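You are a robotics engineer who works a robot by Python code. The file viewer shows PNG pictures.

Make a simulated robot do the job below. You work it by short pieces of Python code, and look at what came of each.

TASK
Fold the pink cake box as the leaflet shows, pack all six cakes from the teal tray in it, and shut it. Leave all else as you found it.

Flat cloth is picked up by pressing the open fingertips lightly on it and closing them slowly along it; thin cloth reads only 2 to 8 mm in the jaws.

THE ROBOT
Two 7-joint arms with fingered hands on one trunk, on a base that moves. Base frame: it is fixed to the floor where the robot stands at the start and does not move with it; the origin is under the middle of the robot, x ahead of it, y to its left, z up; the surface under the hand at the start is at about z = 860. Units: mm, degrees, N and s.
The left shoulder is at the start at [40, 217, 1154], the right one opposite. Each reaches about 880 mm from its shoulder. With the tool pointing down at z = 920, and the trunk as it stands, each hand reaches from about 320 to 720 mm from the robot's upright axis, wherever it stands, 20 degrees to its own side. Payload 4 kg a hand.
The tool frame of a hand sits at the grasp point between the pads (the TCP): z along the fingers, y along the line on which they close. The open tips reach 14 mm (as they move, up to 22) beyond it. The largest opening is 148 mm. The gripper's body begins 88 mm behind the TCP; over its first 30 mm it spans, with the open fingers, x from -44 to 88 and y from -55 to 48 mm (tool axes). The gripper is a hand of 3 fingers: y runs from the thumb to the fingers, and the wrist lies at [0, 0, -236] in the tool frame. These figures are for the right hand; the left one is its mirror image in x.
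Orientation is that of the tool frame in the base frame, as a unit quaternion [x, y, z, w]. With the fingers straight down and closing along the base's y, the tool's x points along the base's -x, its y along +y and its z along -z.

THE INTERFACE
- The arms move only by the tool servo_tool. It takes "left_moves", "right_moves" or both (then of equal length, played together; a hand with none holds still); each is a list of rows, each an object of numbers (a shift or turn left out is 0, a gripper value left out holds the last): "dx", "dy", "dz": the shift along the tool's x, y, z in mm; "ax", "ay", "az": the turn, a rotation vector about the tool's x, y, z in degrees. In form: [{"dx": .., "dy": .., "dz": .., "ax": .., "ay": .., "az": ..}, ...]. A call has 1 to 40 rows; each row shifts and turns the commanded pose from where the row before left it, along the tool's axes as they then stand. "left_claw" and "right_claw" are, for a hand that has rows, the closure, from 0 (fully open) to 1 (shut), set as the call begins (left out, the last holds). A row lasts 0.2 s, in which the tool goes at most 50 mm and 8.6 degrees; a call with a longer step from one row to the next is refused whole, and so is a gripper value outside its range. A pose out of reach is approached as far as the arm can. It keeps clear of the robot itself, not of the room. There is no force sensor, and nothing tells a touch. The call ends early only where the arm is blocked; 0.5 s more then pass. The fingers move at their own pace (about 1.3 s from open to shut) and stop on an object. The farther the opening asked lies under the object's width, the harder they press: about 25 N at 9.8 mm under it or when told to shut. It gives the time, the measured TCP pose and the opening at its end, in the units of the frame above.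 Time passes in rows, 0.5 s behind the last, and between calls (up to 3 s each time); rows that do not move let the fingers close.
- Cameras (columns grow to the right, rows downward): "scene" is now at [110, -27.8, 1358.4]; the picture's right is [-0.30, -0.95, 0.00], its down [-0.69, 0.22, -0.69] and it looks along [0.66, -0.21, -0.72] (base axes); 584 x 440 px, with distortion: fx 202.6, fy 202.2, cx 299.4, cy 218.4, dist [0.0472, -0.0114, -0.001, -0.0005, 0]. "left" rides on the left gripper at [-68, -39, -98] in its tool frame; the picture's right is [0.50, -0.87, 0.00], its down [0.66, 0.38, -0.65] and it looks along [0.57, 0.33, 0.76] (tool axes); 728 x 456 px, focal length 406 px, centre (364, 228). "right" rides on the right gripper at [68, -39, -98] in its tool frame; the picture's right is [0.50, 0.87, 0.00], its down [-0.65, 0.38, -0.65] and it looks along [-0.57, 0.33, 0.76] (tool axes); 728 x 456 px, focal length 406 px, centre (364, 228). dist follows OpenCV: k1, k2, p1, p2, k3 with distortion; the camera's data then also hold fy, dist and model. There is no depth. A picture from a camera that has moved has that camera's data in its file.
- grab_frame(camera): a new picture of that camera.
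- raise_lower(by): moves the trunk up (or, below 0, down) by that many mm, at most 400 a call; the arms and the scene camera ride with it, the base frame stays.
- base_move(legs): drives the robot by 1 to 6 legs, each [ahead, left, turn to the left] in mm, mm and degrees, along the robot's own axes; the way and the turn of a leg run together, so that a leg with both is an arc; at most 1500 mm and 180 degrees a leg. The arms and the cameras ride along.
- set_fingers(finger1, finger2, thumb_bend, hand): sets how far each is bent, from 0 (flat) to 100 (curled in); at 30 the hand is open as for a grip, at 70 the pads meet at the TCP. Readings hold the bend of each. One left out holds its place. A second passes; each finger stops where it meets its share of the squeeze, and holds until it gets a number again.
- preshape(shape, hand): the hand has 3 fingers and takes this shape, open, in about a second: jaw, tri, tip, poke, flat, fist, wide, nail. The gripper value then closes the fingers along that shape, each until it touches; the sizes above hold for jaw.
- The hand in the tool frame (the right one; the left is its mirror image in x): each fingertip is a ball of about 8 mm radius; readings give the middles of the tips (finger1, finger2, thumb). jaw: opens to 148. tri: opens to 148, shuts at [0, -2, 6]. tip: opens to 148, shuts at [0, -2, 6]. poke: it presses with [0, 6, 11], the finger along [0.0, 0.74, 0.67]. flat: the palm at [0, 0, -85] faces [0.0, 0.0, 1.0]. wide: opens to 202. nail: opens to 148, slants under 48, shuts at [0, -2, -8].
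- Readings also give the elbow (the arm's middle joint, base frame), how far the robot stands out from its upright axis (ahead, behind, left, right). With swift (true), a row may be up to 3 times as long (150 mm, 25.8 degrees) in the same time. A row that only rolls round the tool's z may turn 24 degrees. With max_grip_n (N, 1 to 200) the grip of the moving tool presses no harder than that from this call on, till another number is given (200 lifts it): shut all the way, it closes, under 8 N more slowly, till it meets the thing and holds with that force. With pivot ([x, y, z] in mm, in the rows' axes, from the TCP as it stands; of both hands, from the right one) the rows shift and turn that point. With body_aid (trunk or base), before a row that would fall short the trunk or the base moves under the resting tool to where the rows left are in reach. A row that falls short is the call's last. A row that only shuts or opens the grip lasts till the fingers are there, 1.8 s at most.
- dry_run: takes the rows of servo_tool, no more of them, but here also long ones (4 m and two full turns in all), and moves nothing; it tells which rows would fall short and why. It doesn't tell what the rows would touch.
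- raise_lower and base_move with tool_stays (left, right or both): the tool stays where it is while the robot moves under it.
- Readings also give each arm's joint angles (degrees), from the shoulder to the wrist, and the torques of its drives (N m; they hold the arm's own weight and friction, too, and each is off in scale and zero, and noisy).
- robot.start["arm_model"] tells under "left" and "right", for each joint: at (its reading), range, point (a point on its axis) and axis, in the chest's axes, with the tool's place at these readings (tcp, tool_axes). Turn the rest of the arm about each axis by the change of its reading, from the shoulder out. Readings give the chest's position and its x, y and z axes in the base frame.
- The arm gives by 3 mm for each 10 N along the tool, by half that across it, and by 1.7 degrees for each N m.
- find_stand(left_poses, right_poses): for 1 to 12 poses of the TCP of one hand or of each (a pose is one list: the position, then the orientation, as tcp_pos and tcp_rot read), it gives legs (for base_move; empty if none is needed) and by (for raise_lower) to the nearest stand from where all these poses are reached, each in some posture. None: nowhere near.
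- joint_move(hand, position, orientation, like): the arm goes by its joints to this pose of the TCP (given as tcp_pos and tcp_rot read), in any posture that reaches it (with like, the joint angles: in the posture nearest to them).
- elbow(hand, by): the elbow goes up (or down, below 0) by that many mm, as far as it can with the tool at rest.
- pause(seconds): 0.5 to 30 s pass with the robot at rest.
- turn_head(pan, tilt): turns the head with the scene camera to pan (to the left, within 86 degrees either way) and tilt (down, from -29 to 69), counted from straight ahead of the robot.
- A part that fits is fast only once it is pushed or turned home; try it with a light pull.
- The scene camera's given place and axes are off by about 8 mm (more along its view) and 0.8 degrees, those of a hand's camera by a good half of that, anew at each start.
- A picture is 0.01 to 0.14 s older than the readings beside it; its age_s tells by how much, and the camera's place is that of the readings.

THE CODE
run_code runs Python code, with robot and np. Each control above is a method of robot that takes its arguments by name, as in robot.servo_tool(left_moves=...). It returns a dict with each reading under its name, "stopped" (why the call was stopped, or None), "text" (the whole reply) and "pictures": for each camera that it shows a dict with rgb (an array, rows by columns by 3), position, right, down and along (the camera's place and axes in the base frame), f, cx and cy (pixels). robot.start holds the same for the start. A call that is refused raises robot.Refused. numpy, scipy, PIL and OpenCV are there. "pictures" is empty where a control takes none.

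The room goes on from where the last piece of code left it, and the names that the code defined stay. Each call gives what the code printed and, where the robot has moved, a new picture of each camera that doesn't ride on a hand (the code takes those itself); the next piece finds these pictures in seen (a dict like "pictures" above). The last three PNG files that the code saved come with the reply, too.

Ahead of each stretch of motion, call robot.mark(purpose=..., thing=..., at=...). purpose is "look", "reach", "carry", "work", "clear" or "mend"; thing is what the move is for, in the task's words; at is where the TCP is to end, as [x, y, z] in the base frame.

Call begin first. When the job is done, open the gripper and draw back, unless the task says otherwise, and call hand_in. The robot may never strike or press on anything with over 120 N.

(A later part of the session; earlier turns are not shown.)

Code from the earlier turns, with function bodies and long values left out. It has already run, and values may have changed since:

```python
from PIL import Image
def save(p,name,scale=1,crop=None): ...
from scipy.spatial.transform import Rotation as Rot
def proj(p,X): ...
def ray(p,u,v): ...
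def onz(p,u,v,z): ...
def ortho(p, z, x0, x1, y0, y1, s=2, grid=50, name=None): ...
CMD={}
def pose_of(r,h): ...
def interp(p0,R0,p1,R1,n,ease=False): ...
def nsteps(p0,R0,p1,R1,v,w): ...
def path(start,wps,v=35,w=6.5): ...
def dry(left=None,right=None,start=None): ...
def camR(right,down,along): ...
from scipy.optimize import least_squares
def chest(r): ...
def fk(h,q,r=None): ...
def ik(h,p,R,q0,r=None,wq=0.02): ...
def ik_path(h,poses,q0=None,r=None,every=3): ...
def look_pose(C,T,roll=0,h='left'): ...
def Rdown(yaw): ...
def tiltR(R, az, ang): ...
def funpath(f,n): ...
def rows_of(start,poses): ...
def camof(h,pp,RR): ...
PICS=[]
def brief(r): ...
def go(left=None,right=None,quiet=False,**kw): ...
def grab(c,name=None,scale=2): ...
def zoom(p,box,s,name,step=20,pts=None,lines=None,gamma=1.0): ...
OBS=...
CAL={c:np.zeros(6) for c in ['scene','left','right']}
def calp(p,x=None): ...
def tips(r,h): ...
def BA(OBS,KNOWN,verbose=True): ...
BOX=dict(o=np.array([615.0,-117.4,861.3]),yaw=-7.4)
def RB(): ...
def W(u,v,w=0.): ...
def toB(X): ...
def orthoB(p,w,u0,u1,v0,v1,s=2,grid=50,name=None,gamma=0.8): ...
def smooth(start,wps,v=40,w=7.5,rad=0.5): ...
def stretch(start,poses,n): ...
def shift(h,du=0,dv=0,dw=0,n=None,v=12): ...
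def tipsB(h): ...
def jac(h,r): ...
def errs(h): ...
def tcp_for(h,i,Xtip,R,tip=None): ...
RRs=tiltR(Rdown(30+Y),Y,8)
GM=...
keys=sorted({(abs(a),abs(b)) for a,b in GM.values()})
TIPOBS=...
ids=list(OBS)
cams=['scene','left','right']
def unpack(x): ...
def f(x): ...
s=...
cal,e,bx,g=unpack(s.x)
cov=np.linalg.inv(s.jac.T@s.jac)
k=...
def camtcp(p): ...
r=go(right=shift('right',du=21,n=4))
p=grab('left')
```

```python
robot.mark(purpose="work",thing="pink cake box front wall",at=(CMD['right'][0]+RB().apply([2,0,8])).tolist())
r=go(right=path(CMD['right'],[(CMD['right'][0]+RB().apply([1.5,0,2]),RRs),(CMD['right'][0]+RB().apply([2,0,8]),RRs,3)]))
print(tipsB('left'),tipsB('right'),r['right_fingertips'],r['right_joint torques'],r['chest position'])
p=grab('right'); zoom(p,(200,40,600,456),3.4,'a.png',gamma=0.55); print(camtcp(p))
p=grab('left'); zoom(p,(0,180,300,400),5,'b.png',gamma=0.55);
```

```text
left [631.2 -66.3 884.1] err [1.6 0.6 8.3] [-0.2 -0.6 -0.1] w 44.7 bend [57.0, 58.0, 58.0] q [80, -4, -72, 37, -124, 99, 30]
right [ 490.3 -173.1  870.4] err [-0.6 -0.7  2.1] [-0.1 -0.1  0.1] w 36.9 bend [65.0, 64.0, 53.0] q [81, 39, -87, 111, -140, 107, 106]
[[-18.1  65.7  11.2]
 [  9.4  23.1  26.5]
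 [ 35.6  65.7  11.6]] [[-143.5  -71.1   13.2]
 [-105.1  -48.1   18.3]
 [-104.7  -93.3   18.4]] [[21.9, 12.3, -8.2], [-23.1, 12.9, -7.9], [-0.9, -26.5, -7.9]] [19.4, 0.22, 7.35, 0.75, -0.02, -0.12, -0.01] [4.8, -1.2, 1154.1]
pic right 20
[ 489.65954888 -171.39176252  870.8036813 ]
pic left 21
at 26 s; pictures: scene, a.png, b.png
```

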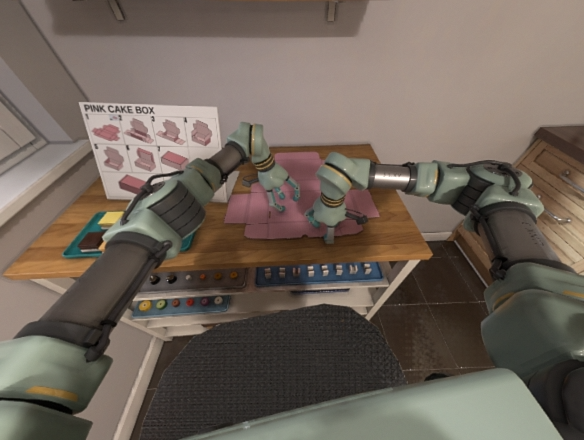

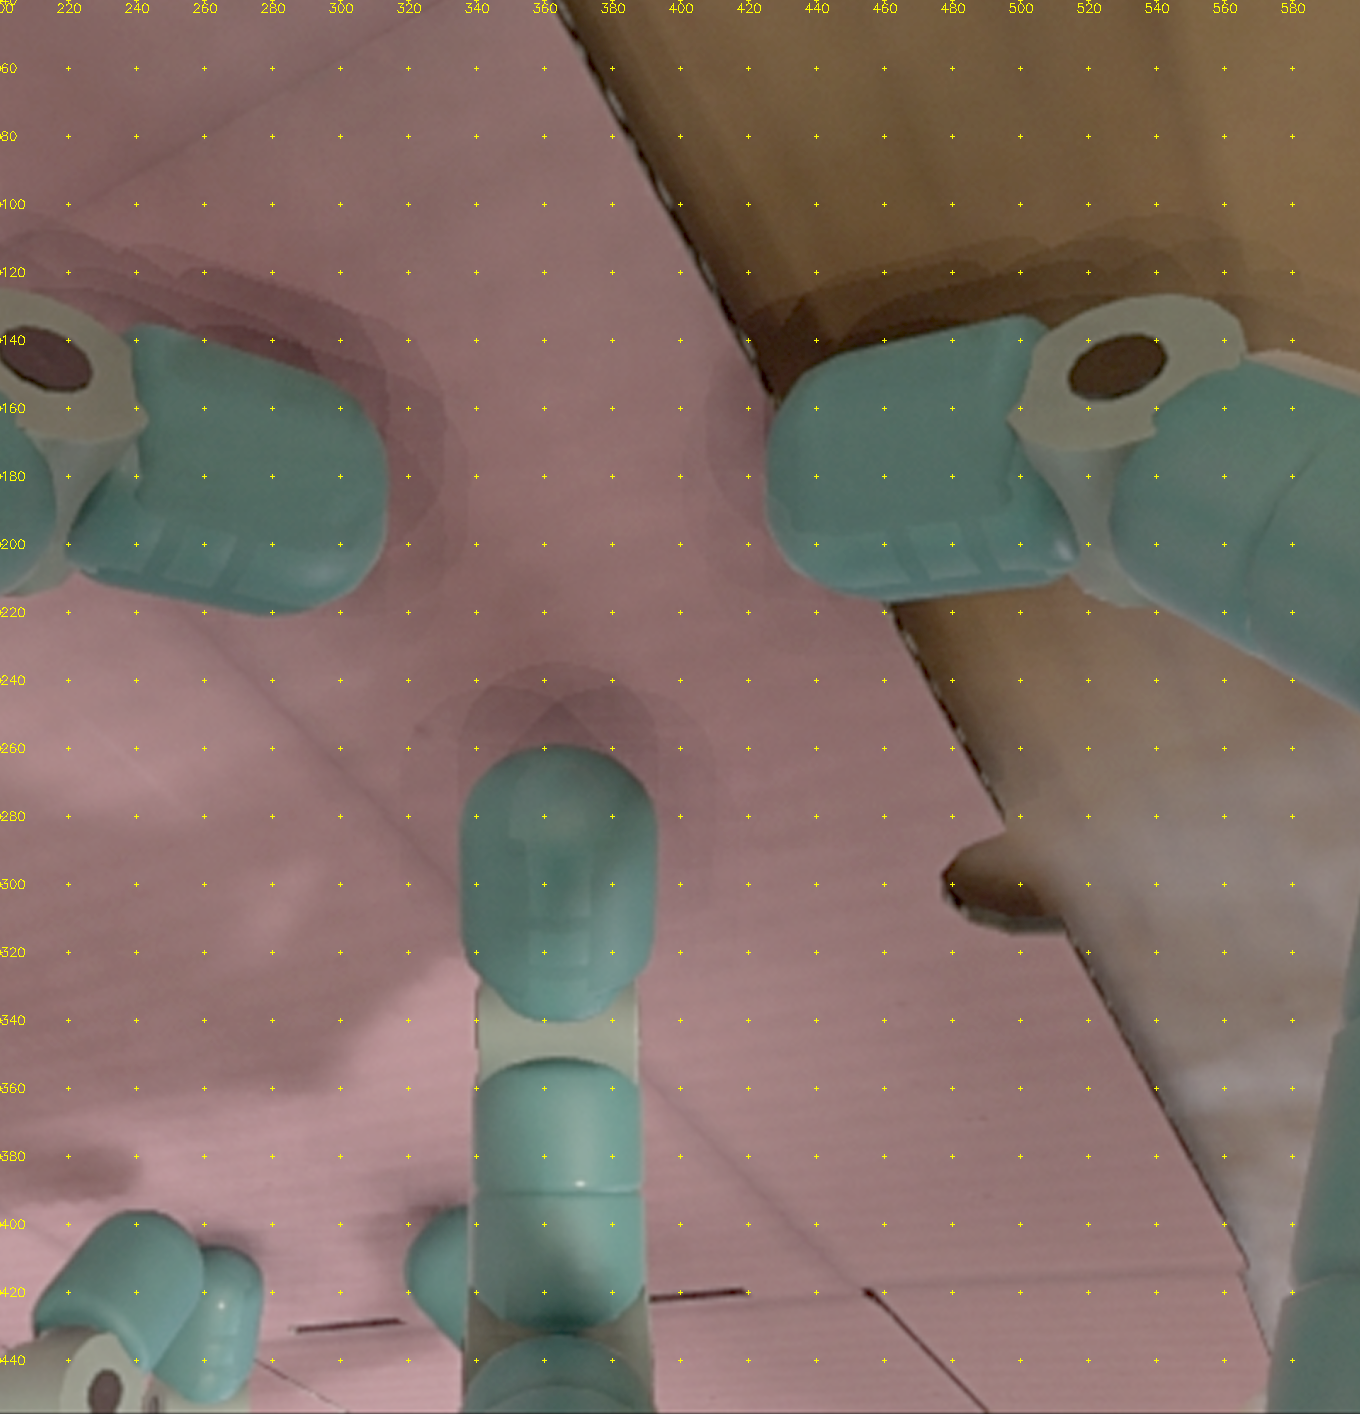

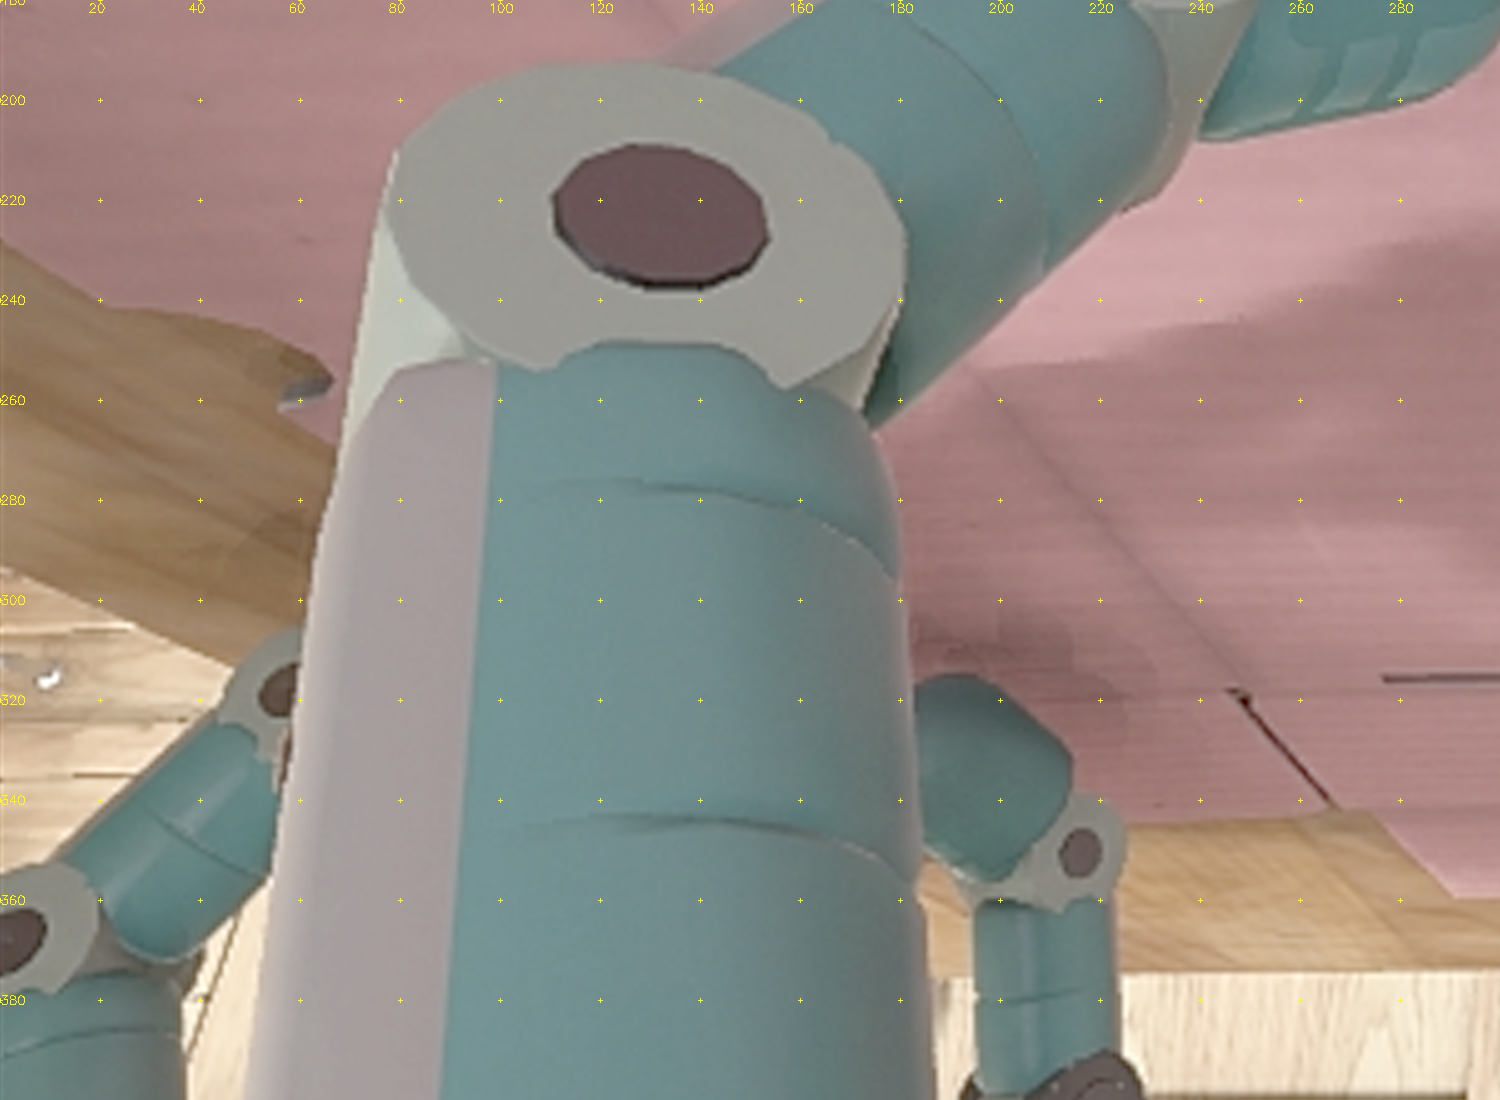

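```python
p0=CMD['right'][0].copy()
def arcd(th,th0=2.5,Rr=68,extra=0): 
    a,b=np.radians(th),np.radians(th0); return np.array([Rr*(np.cos(b)-np.cos(a))+extra,0,Rr*(np.sin(a)-np.sin(b))])
ps=[(p0+RB().apply(arcd(th,extra=e)),RRs) for th,e in [(6,0.4),(10,0.7),(15,0.9),(20,1.0)]]
robot.mark(purpose="work",thing="pink cake box front wall",at=ps[-1][0].tolist())
r=go(right=ps)
print(tipsB('left'),tipsB('right'),r['right_fingertips'],r['right_joint torques'],r['chest position'])
p=grab('right'); zoom(p,(200,40,600,456),3.4,'a.png',gamma=0.55); print(camtcp(p))
p=grab('left'); zoom(p,(0,180,300,400),5,'b.png',gamma=0.55);
```

```text
left [630.8 -65.8 883.7] err [1.2 1.1 7.9] [-0.3 -0.4 -0.1] w 44.2 bend [58.0, 58.0, 58.0] q [80, -4, -72, 37, -124, 99, 30]
right [ 495.  -172.4  890.2] err [-0.9  0.6  1.7] [0.  0.  0.1] w 36.1 bend [65.0, 64.0, 53.0] q [84, 39, -87, 110, -138, 109, 104]
[[-18.1  64.7  11. ]
 [  8.9  23.5  26.1]
 [ 34.9  64.9  10.7]] [[-140.1  -69.5   33. ]
 [-100.5  -46.8   38.1]
 [-101.2  -92.9   37.6]] [[22.8, 13.1, -8.3], [-23.1, 12.9, -7.9], [0.6, -26.7, -7.5]] [20.22, 0.44, 7.48, 0.84, -0.17, -0.06, 0.09] [5.1, -1.1, 1154.0]
pic right 22
[ 495.33929822 -172.24323524  889.95515834]
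pic left 23
at 27 s; pictures: scene, a.png, b.png
```

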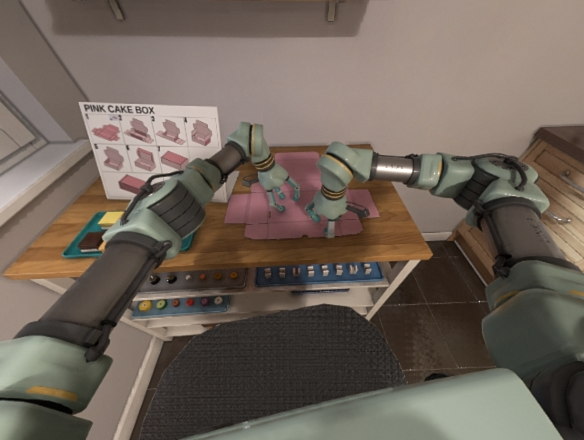

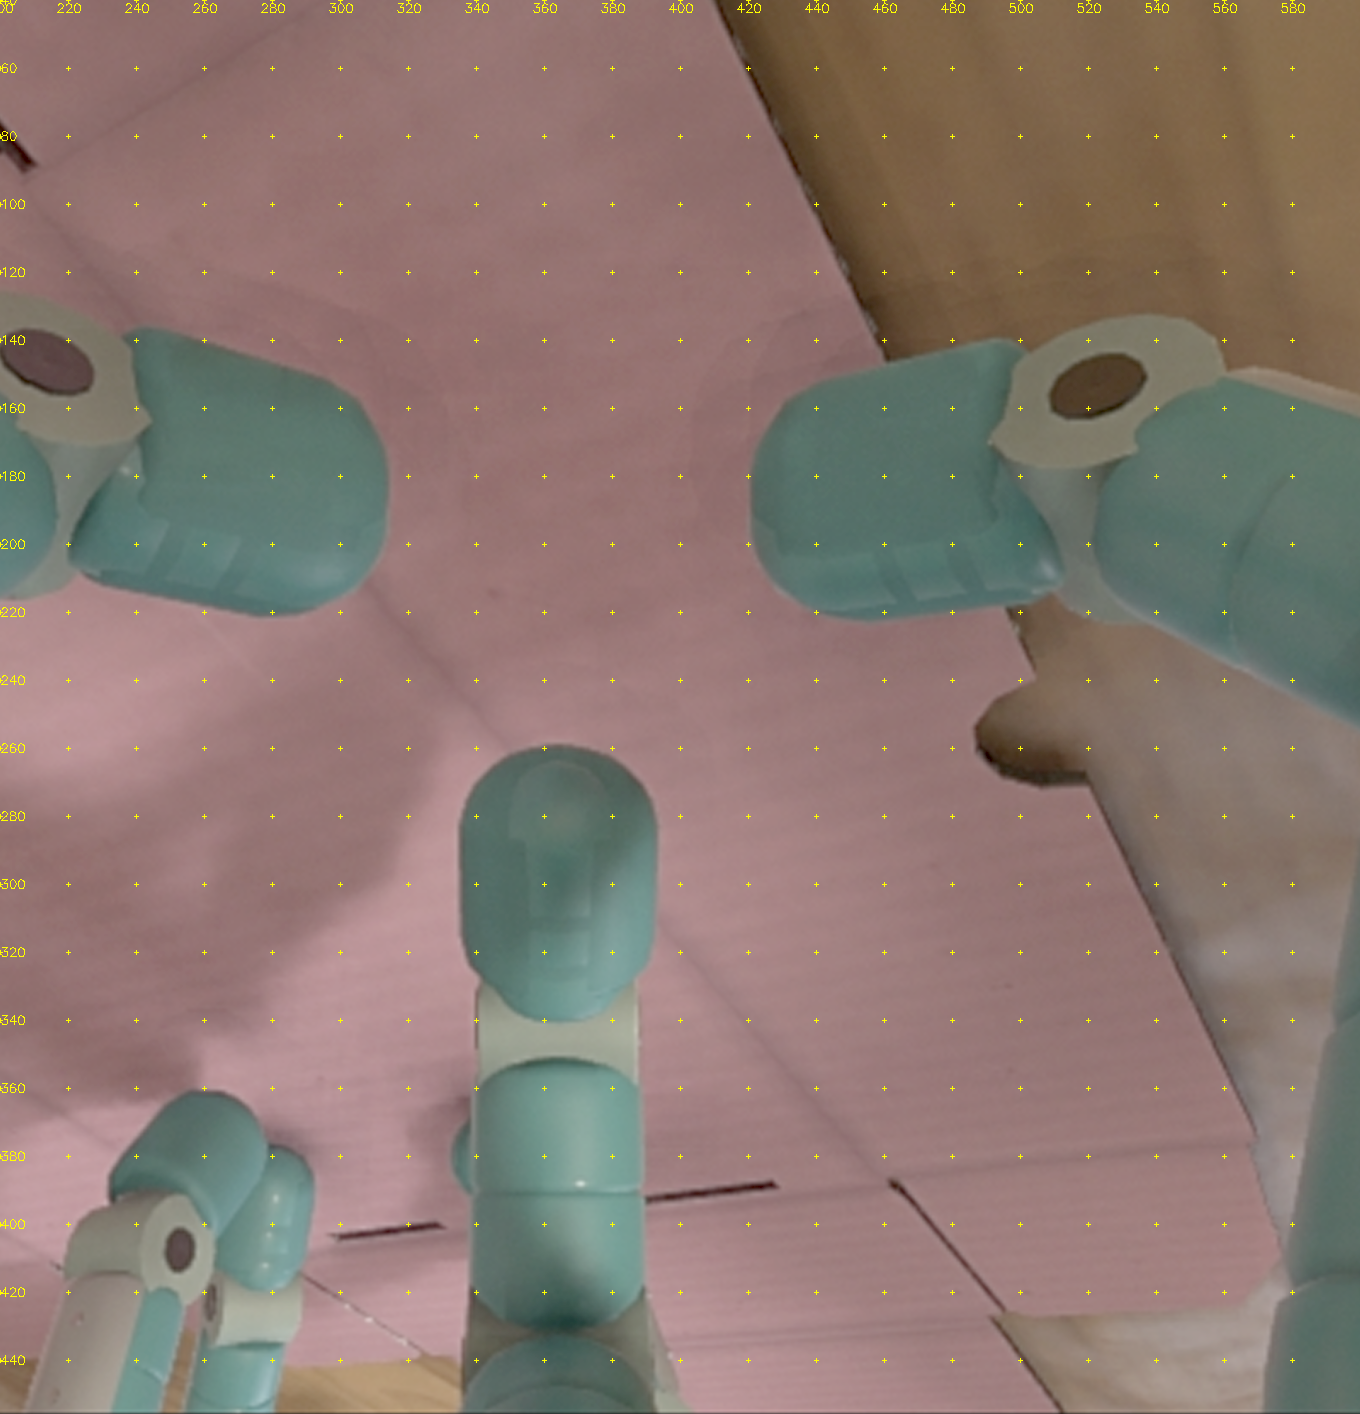

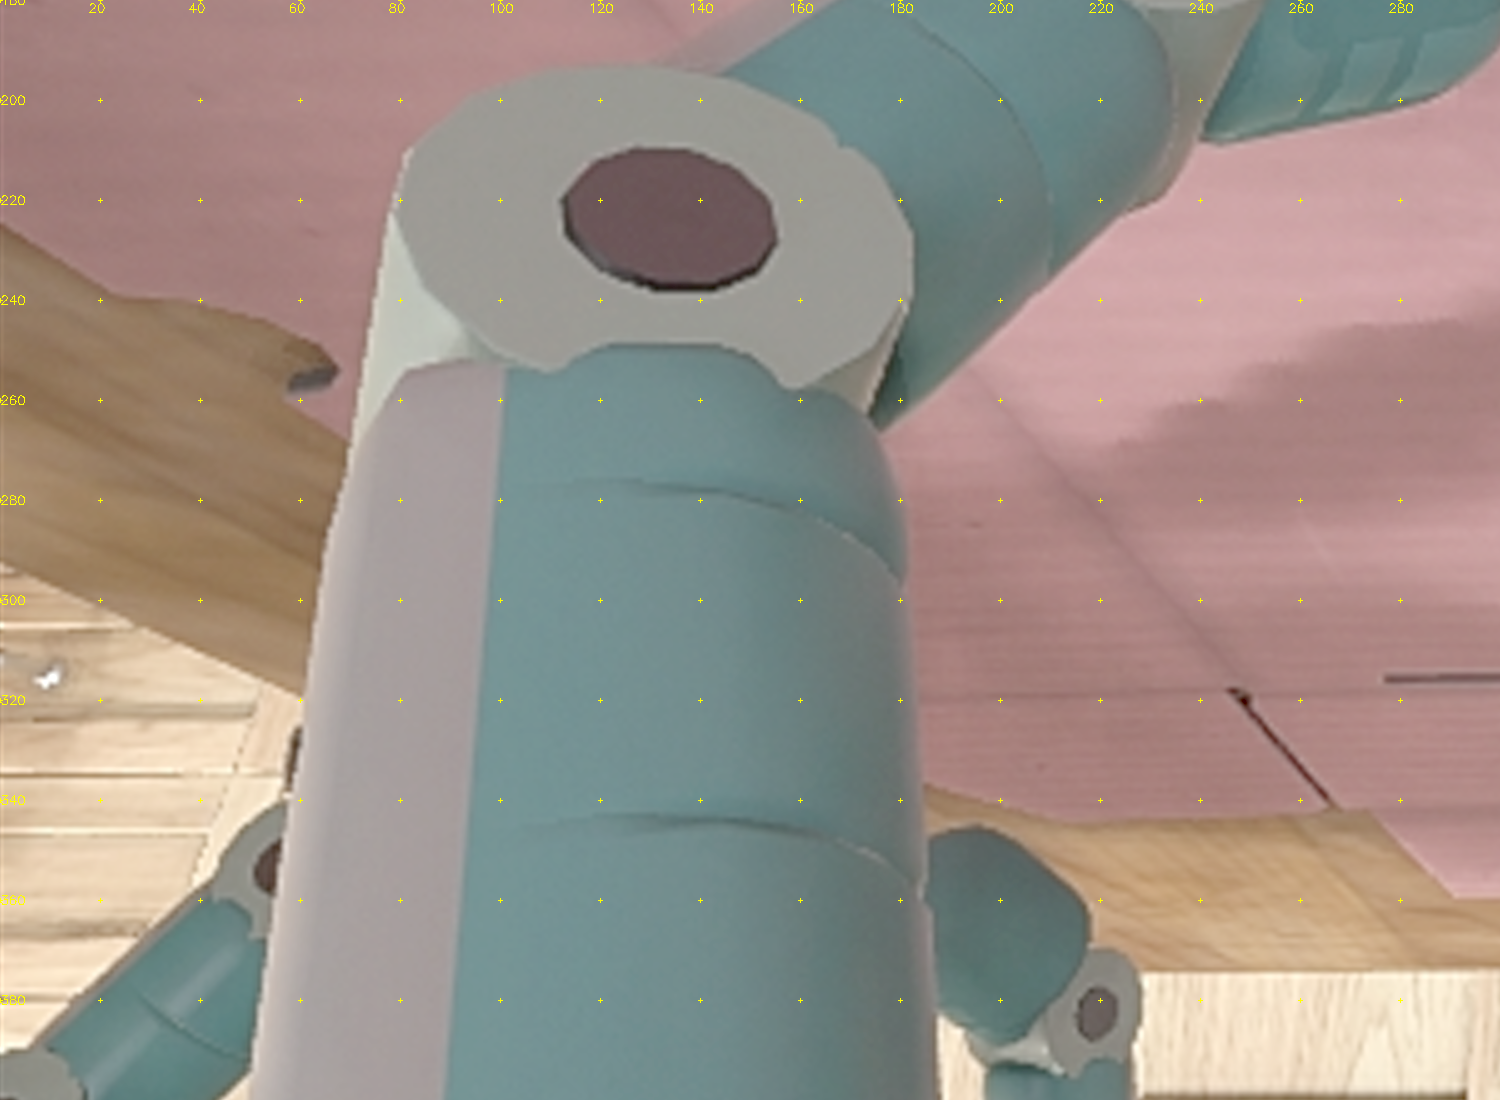

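```python
def tool_ray(p,u,v):
    h=p['cam']; R=pose_of(p['r'],h)[1]; t=camtcp(p); pc=calp(p)
    return R.inv().apply(pc['position']-t),R.inv().apply(ray(pc,u,v))
def radial(p,az,u,v,off):
    o,d=tool_ray(p,u,v); er=np.array([np.cos(np.radians(az)),np.sin(np.radians(az)),0]); n=np.cross([0,0,1],er)
    if o@n<0: n=-n
    X=o+d*(off-o@n)/(d@n); return np.array([X@er,X[2]]).round(1)
for off in [8,9.5]:
    print('right f1 nail: DIP',radial(PICS[15],30,524.5,152.5,off),'PIP',radial(PICS[15],30,674,202,off+1),'ball',radial(PICS[15],30,454,184.5,0))
    print('right th nail: DIP',radial(PICS[15],-90,213,146,off),'PIP',radial(PICS[15],-90,79,196,off+1),'ball',radial(PICS[15],-90,280.5,184,0))
    print('left f1 jaw: DIP',radial(PICS[10],150,231,159.5,off),'PIP',radial(PICS[10],150,135.5,222.5,off+1),'ball',radial(PICS[10],150,277,168,0))
    print('left th jaw: DIP',radial(PICS[10],-90,483,180,off),'PIP',radial(PICS[10],-90,611,222,off+1),'ball',radial(PICS[10],-90,455,170,0))
    print('right f1 open: DIP',radial(PICS[7],30,670,91,off),'PIP',radial(PICS[7],30,704,202,off+1))
ims=[zoom(PICS[i],(10,225,80,275),8,None,step=10,gamma=0.6) for i in [16,19,21,23]]
ims2=[zoom(PICS[i],(225,305,295,365),8,None,step=10,gamma=0.6) for i in [16,19,21,23]]
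Image.fromarray(np.vstack([np.hstack(ims),np.hstack(ims2)])).save('a.png')
for i in [16,19,21,23]: print(camtcp(PICS[i]))
```

```text
right f1 nail: DIP [ 45.5 -15.8] PIP [ 61.3 -45.7] ball [26.9 -5.9]
right th nail: DIP [ 47.  -15.8] PIP [ 61.  -45.5] ball [28.3 -7.5]
left f1 jaw: DIP [ 44.8 -11.1] PIP [ 55.2 -43.8] ball [31.8  6.2]
left th jaw: DIP [ 38.9 -15.9] PIP [ 57.  -44.6] ball [32.1  5. ]
right f1 open: DIP [ 75.7 -16.2] PIP [ 64.4 -47.8]
right f1 nail: DIP [ 45.3 -17.8] PIP [ 60.7 -47. ] ball [26.9 -5.9]
right th nail: DIP [ 46.9 -17.9] PIP [ 60.5 -46.9] ball [28.3 -7.5]
left f1 jaw: DIP [ 44.7 -13.3] PIP [ 54.9 -45.2] ball [31.8  6.2]
left th jaw: DIP [ 38.9 -17.9] PIP [ 56.6 -45.9] ball [32.1  5. ]
right f1 open: DIP [ 74.7 -18.2] PIP [ 63.7 -49.1]
[630.23396096 -66.33931471 881.86396085]
[630.85558122 -66.21613962 882.20129499]
[630.38997348 -67.07981134 883.59103762]
[630.02780041 -66.74507671 883.49509022]
at 27 s; pictures: none, as the robot has not moved
```

View /workdir/runs/start0/a.png

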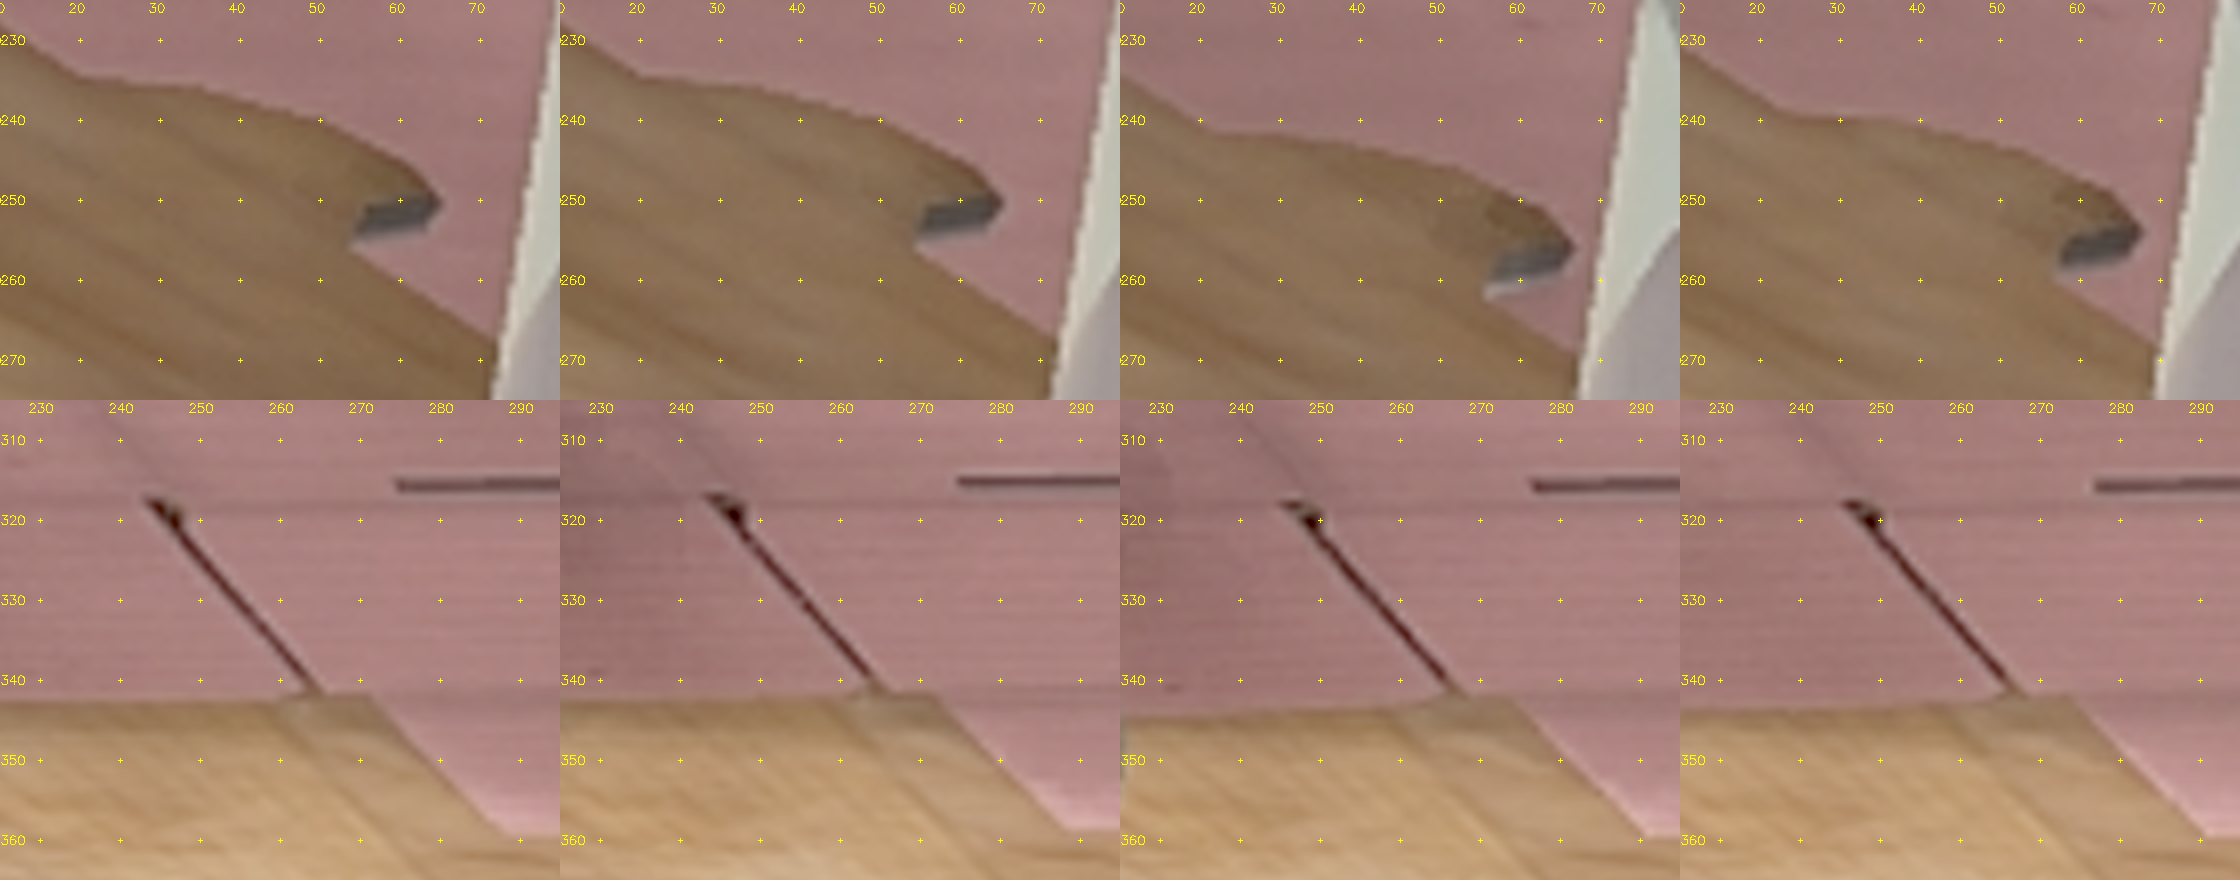

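```python
for i,ball,zb,edge,ze in [(17,(452.5,186),868.4,[(300,104),(400,248)],861.9),(18,(460.3,185),868.4,[(400,122),(428,170),(457,225),(493,292)],861.9),(20,(458.5,178),873.5,[(400,112),(428,162),(461,219),(495,284)],864.4),(22,(453,185),894.5,[(430,85),(458,143),(504,240)],863.3)]:
    pc=calp(PICS[i]); b=toB(onz(pc,*ball,zb)); es=[toB(onz(pc,*e_,ze)) for e_ in edge]
    print(i,b.round(1),[e_[:2].round(1).tolist() for e_ in es], toB(camtcp(PICS[i])).round(1))
```

```text
17 [-168.8  -72.7    6.6] [[-141.7, -108.7], [-141.4, -49.4]] [-141.1  -70.9    1.6]
18 [-149.4  -71.3    6.6] [[-141.2, -92.1], [-141.7, -75.0], [-141.4, -51.4], [-141.2, -13.6]] [-119.7  -70.     1.8]
20 [-148.1  -71.5   11.7] [[-139.7, -91.7], [-140.1, -73.7], [-140.9, -48.4], [-140.9, -11.5]] [-118.3  -69.2    9. ]
22 [-140.3  -71.6   32.7] [[-139.9, -86.7], [-140.2, -63.8], [-140.7, -12.7]] [-112.6  -69.3   28.2]
at 27 s; pictures: none, as the robot has not moved
```

```python
p18=p0-RB().apply([2,0,8])
def rel(du,dv,dw,base=None): return (p18 if base is None else base)+RB().apply([du,dv,dw])
ps=path(CMD['right'],[(rel(-7,0,14),RRs,12),(rel(-9,0,4),RRs,6),(rel(-7,0,0.3),RRs,4),(rel(4.5,0,0.3),RRs,4)])
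robot.mark(purpose="mend",thing="pink cake box front wall",at=ps[-1][0].tolist())
r=go(right=ps)
print(tipsB('left'),tipsB('right'),r['right_fingertips'],r['right_joint torques'],r['chest position'])
p=grab('right'); zoom(p,(200,40,600,456),3.4,'a.png',gamma=0.55); print(toB(camtcp(p)))
p=grab('left'); zoom(p,(0,180,300,400),5,'b.png',gamma=0.55);
```

```text
left [629.8 -65.6 883.4] err [0.2 1.3 7.6] [-0.2 -0.4  0.3] w 44.4 bend [58.0, 58.0, 58.0] q [80, -4, -72, 36, -124, 99, 29]
right [ 490.1 -171.2  864. ] err [-3.3  1.5  3.4] [ 0.1  0.3 -0. ] w 37.4 bend [63.0, 64.0, 53.0] q [80, 38, -87, 110, -140, 107, 105]
[[-18.3  66.8  10.9]
 [  8.1  23.6  25.8]
 [ 33.8  65.1  10.4]] [[-147.4  -68.9    6.1]
 [-105.5  -46.3   11.9]
 [-106.2  -92.4   11.3]] [[24.9, 14.3, -7.8], [-23.1, 12.9, -7.9], [0.6, -26.7, -7.5]] [18.72, 0.21, 6.45, -0.98, -1.56, -1.18, 0.08] [3.2, -1.2, 1153.7]
pic right 24
[-117.33576964  -67.29448654    2.47542676]
pic left 25
at 30 s; pictures: scene, a.png, b.png
```

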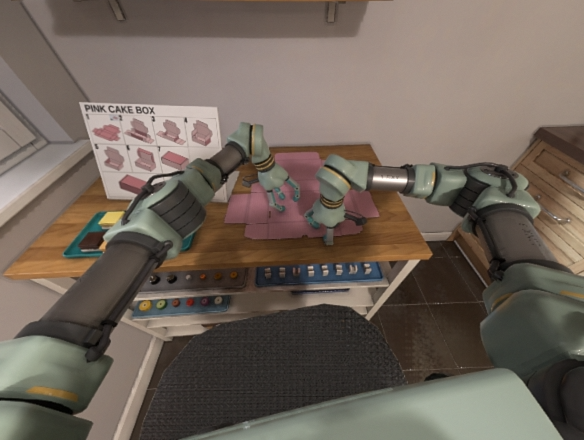

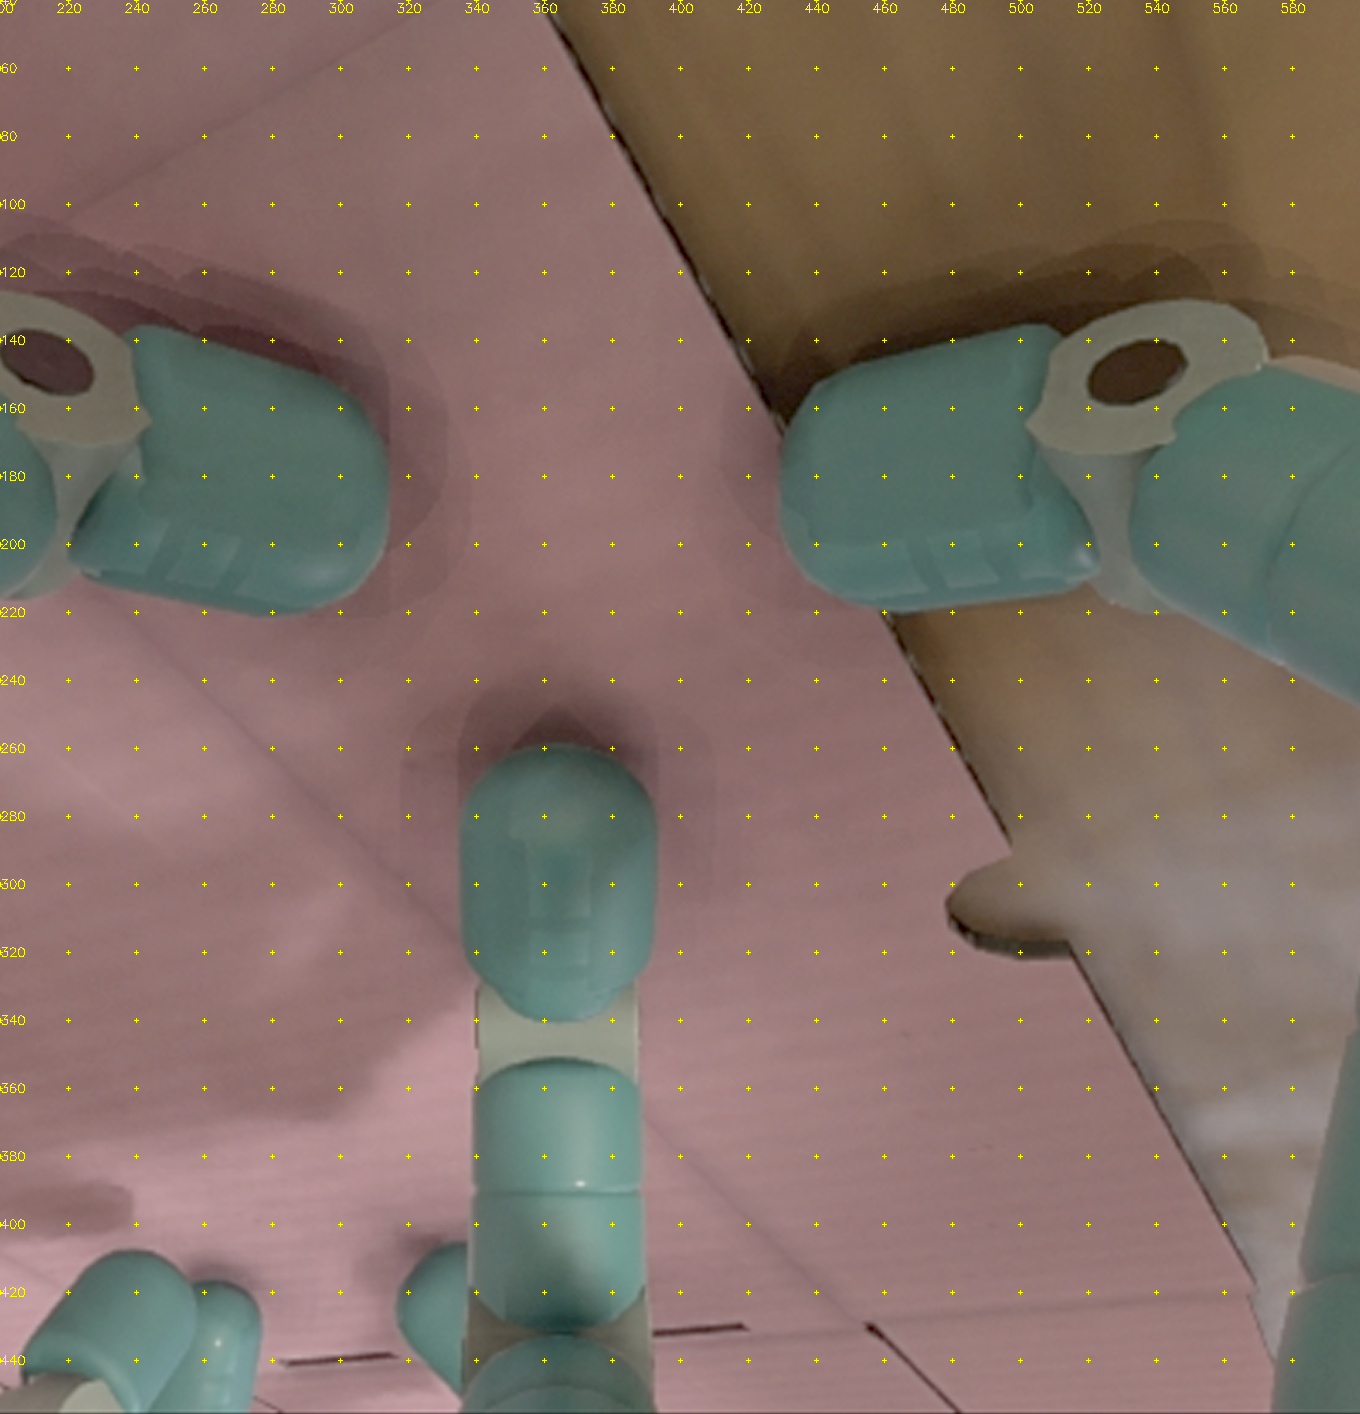

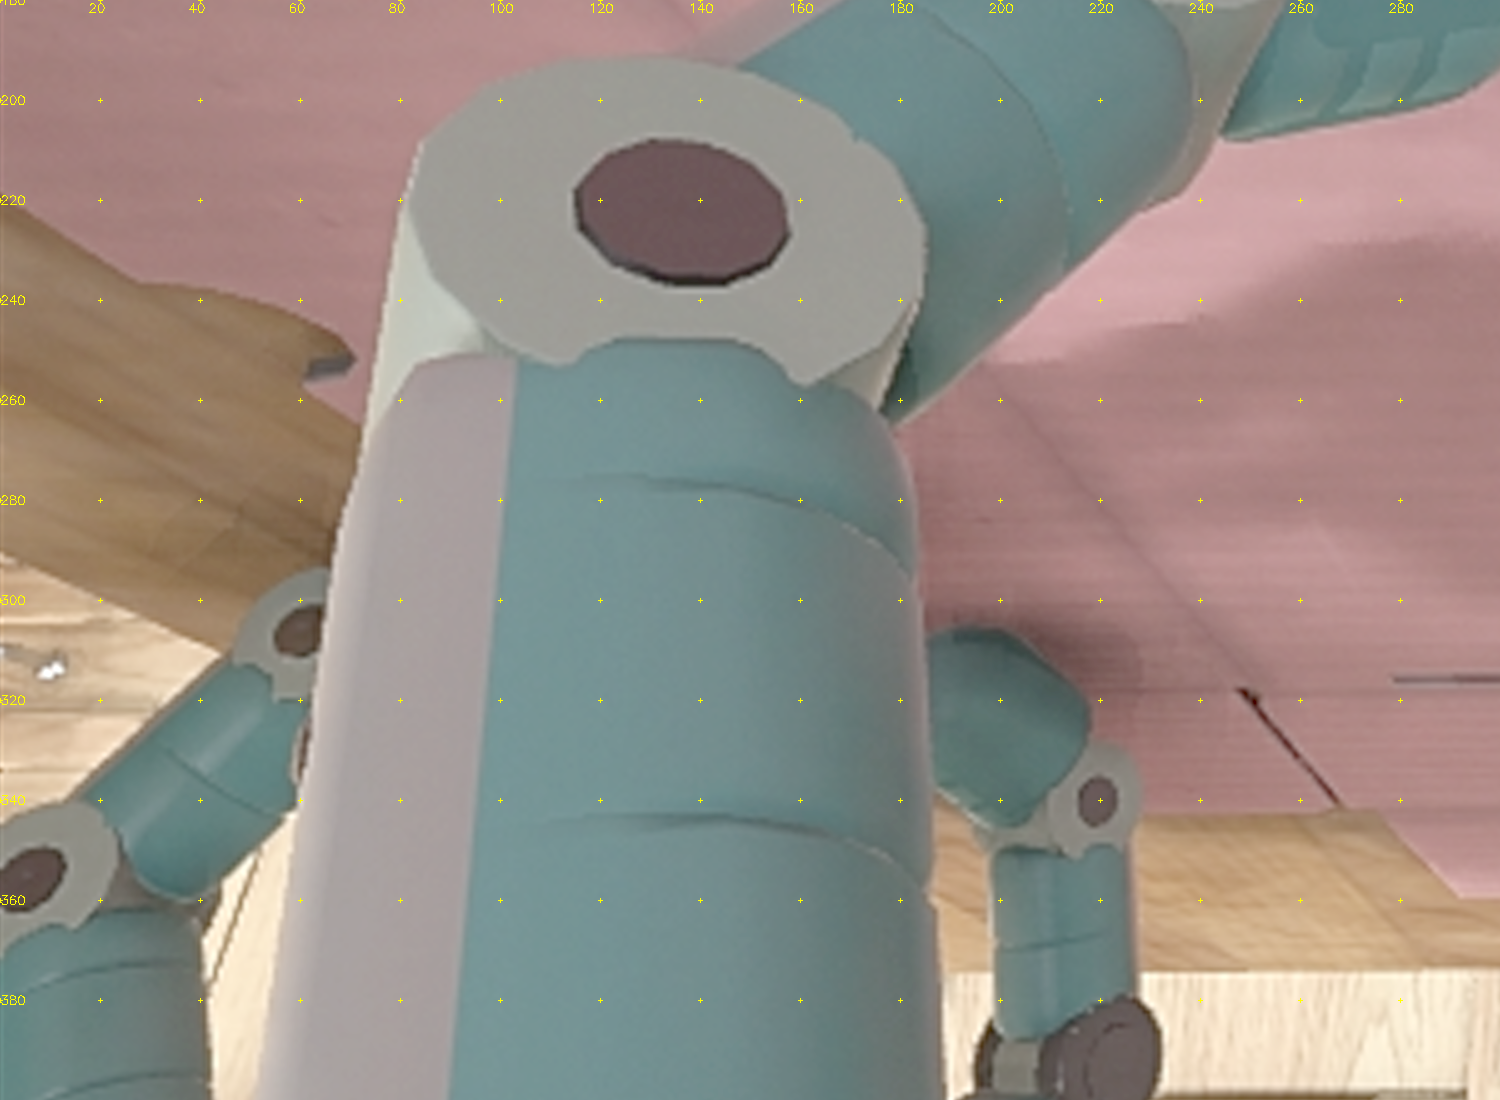

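```python
ps=path(CMD['right'],[(rel(4.5,0,6.5),RRs,2.2)])
robot.mark(purpose="work",thing="pink cake box front wall",at=ps[-1][0].tolist())
r=go(right=ps)
print(tipsB('left'),tipsB('right'),r['right_fingertips'],r['right_joint torques'],r['chest position'])
p=grab('right'); zoom(p,(200,40,600,456),3.4,'a.png',gamma=0.55); print(toB(camtcp(p)))
p=grab('left'); zoom(p,(0,180,300,400),5,'b.png',gamma=0.55);
```

```text
left [631.1 -66.3 882.6] err [1.5 0.6 6.8] [-0.1 -0.5  0. ] w 44.4 bend [58.0, 58.0, 58.0] q [80, -4, -72, 37, -124, 99, 30]
right [ 490.7 -171.6  867.3] err [-2.7  1.1  0.5] [-0.1  0.2  0.1] w 37.0 bend [64.0, 64.0, 53.0] q [81, 39, -87, 111, -140, 107, 105]
[[-16.3  66.1   9.8]
 [  9.3  23.1  24.9]
 [ 35.2  64.5   9.7]] [[-145.1  -69.6    8.7]
 [-104.9  -46.5   15.1]
 [-104.7  -92.9   15.9]] [[23.7, 13.2, -6.9], [-23.1, 12.9, -7.9], [-0.2, -27.4, -8.5]] [20.79, 0.93, 8.38, 0.57, -1.22, -0.89, 0.14] [4.6, -1.7, 1153.6]
pic right 26
[-116.31169214  -70.05497054    6.57584603]
pic left 27
at 31 s; pictures: scene, a.png, b.png
```

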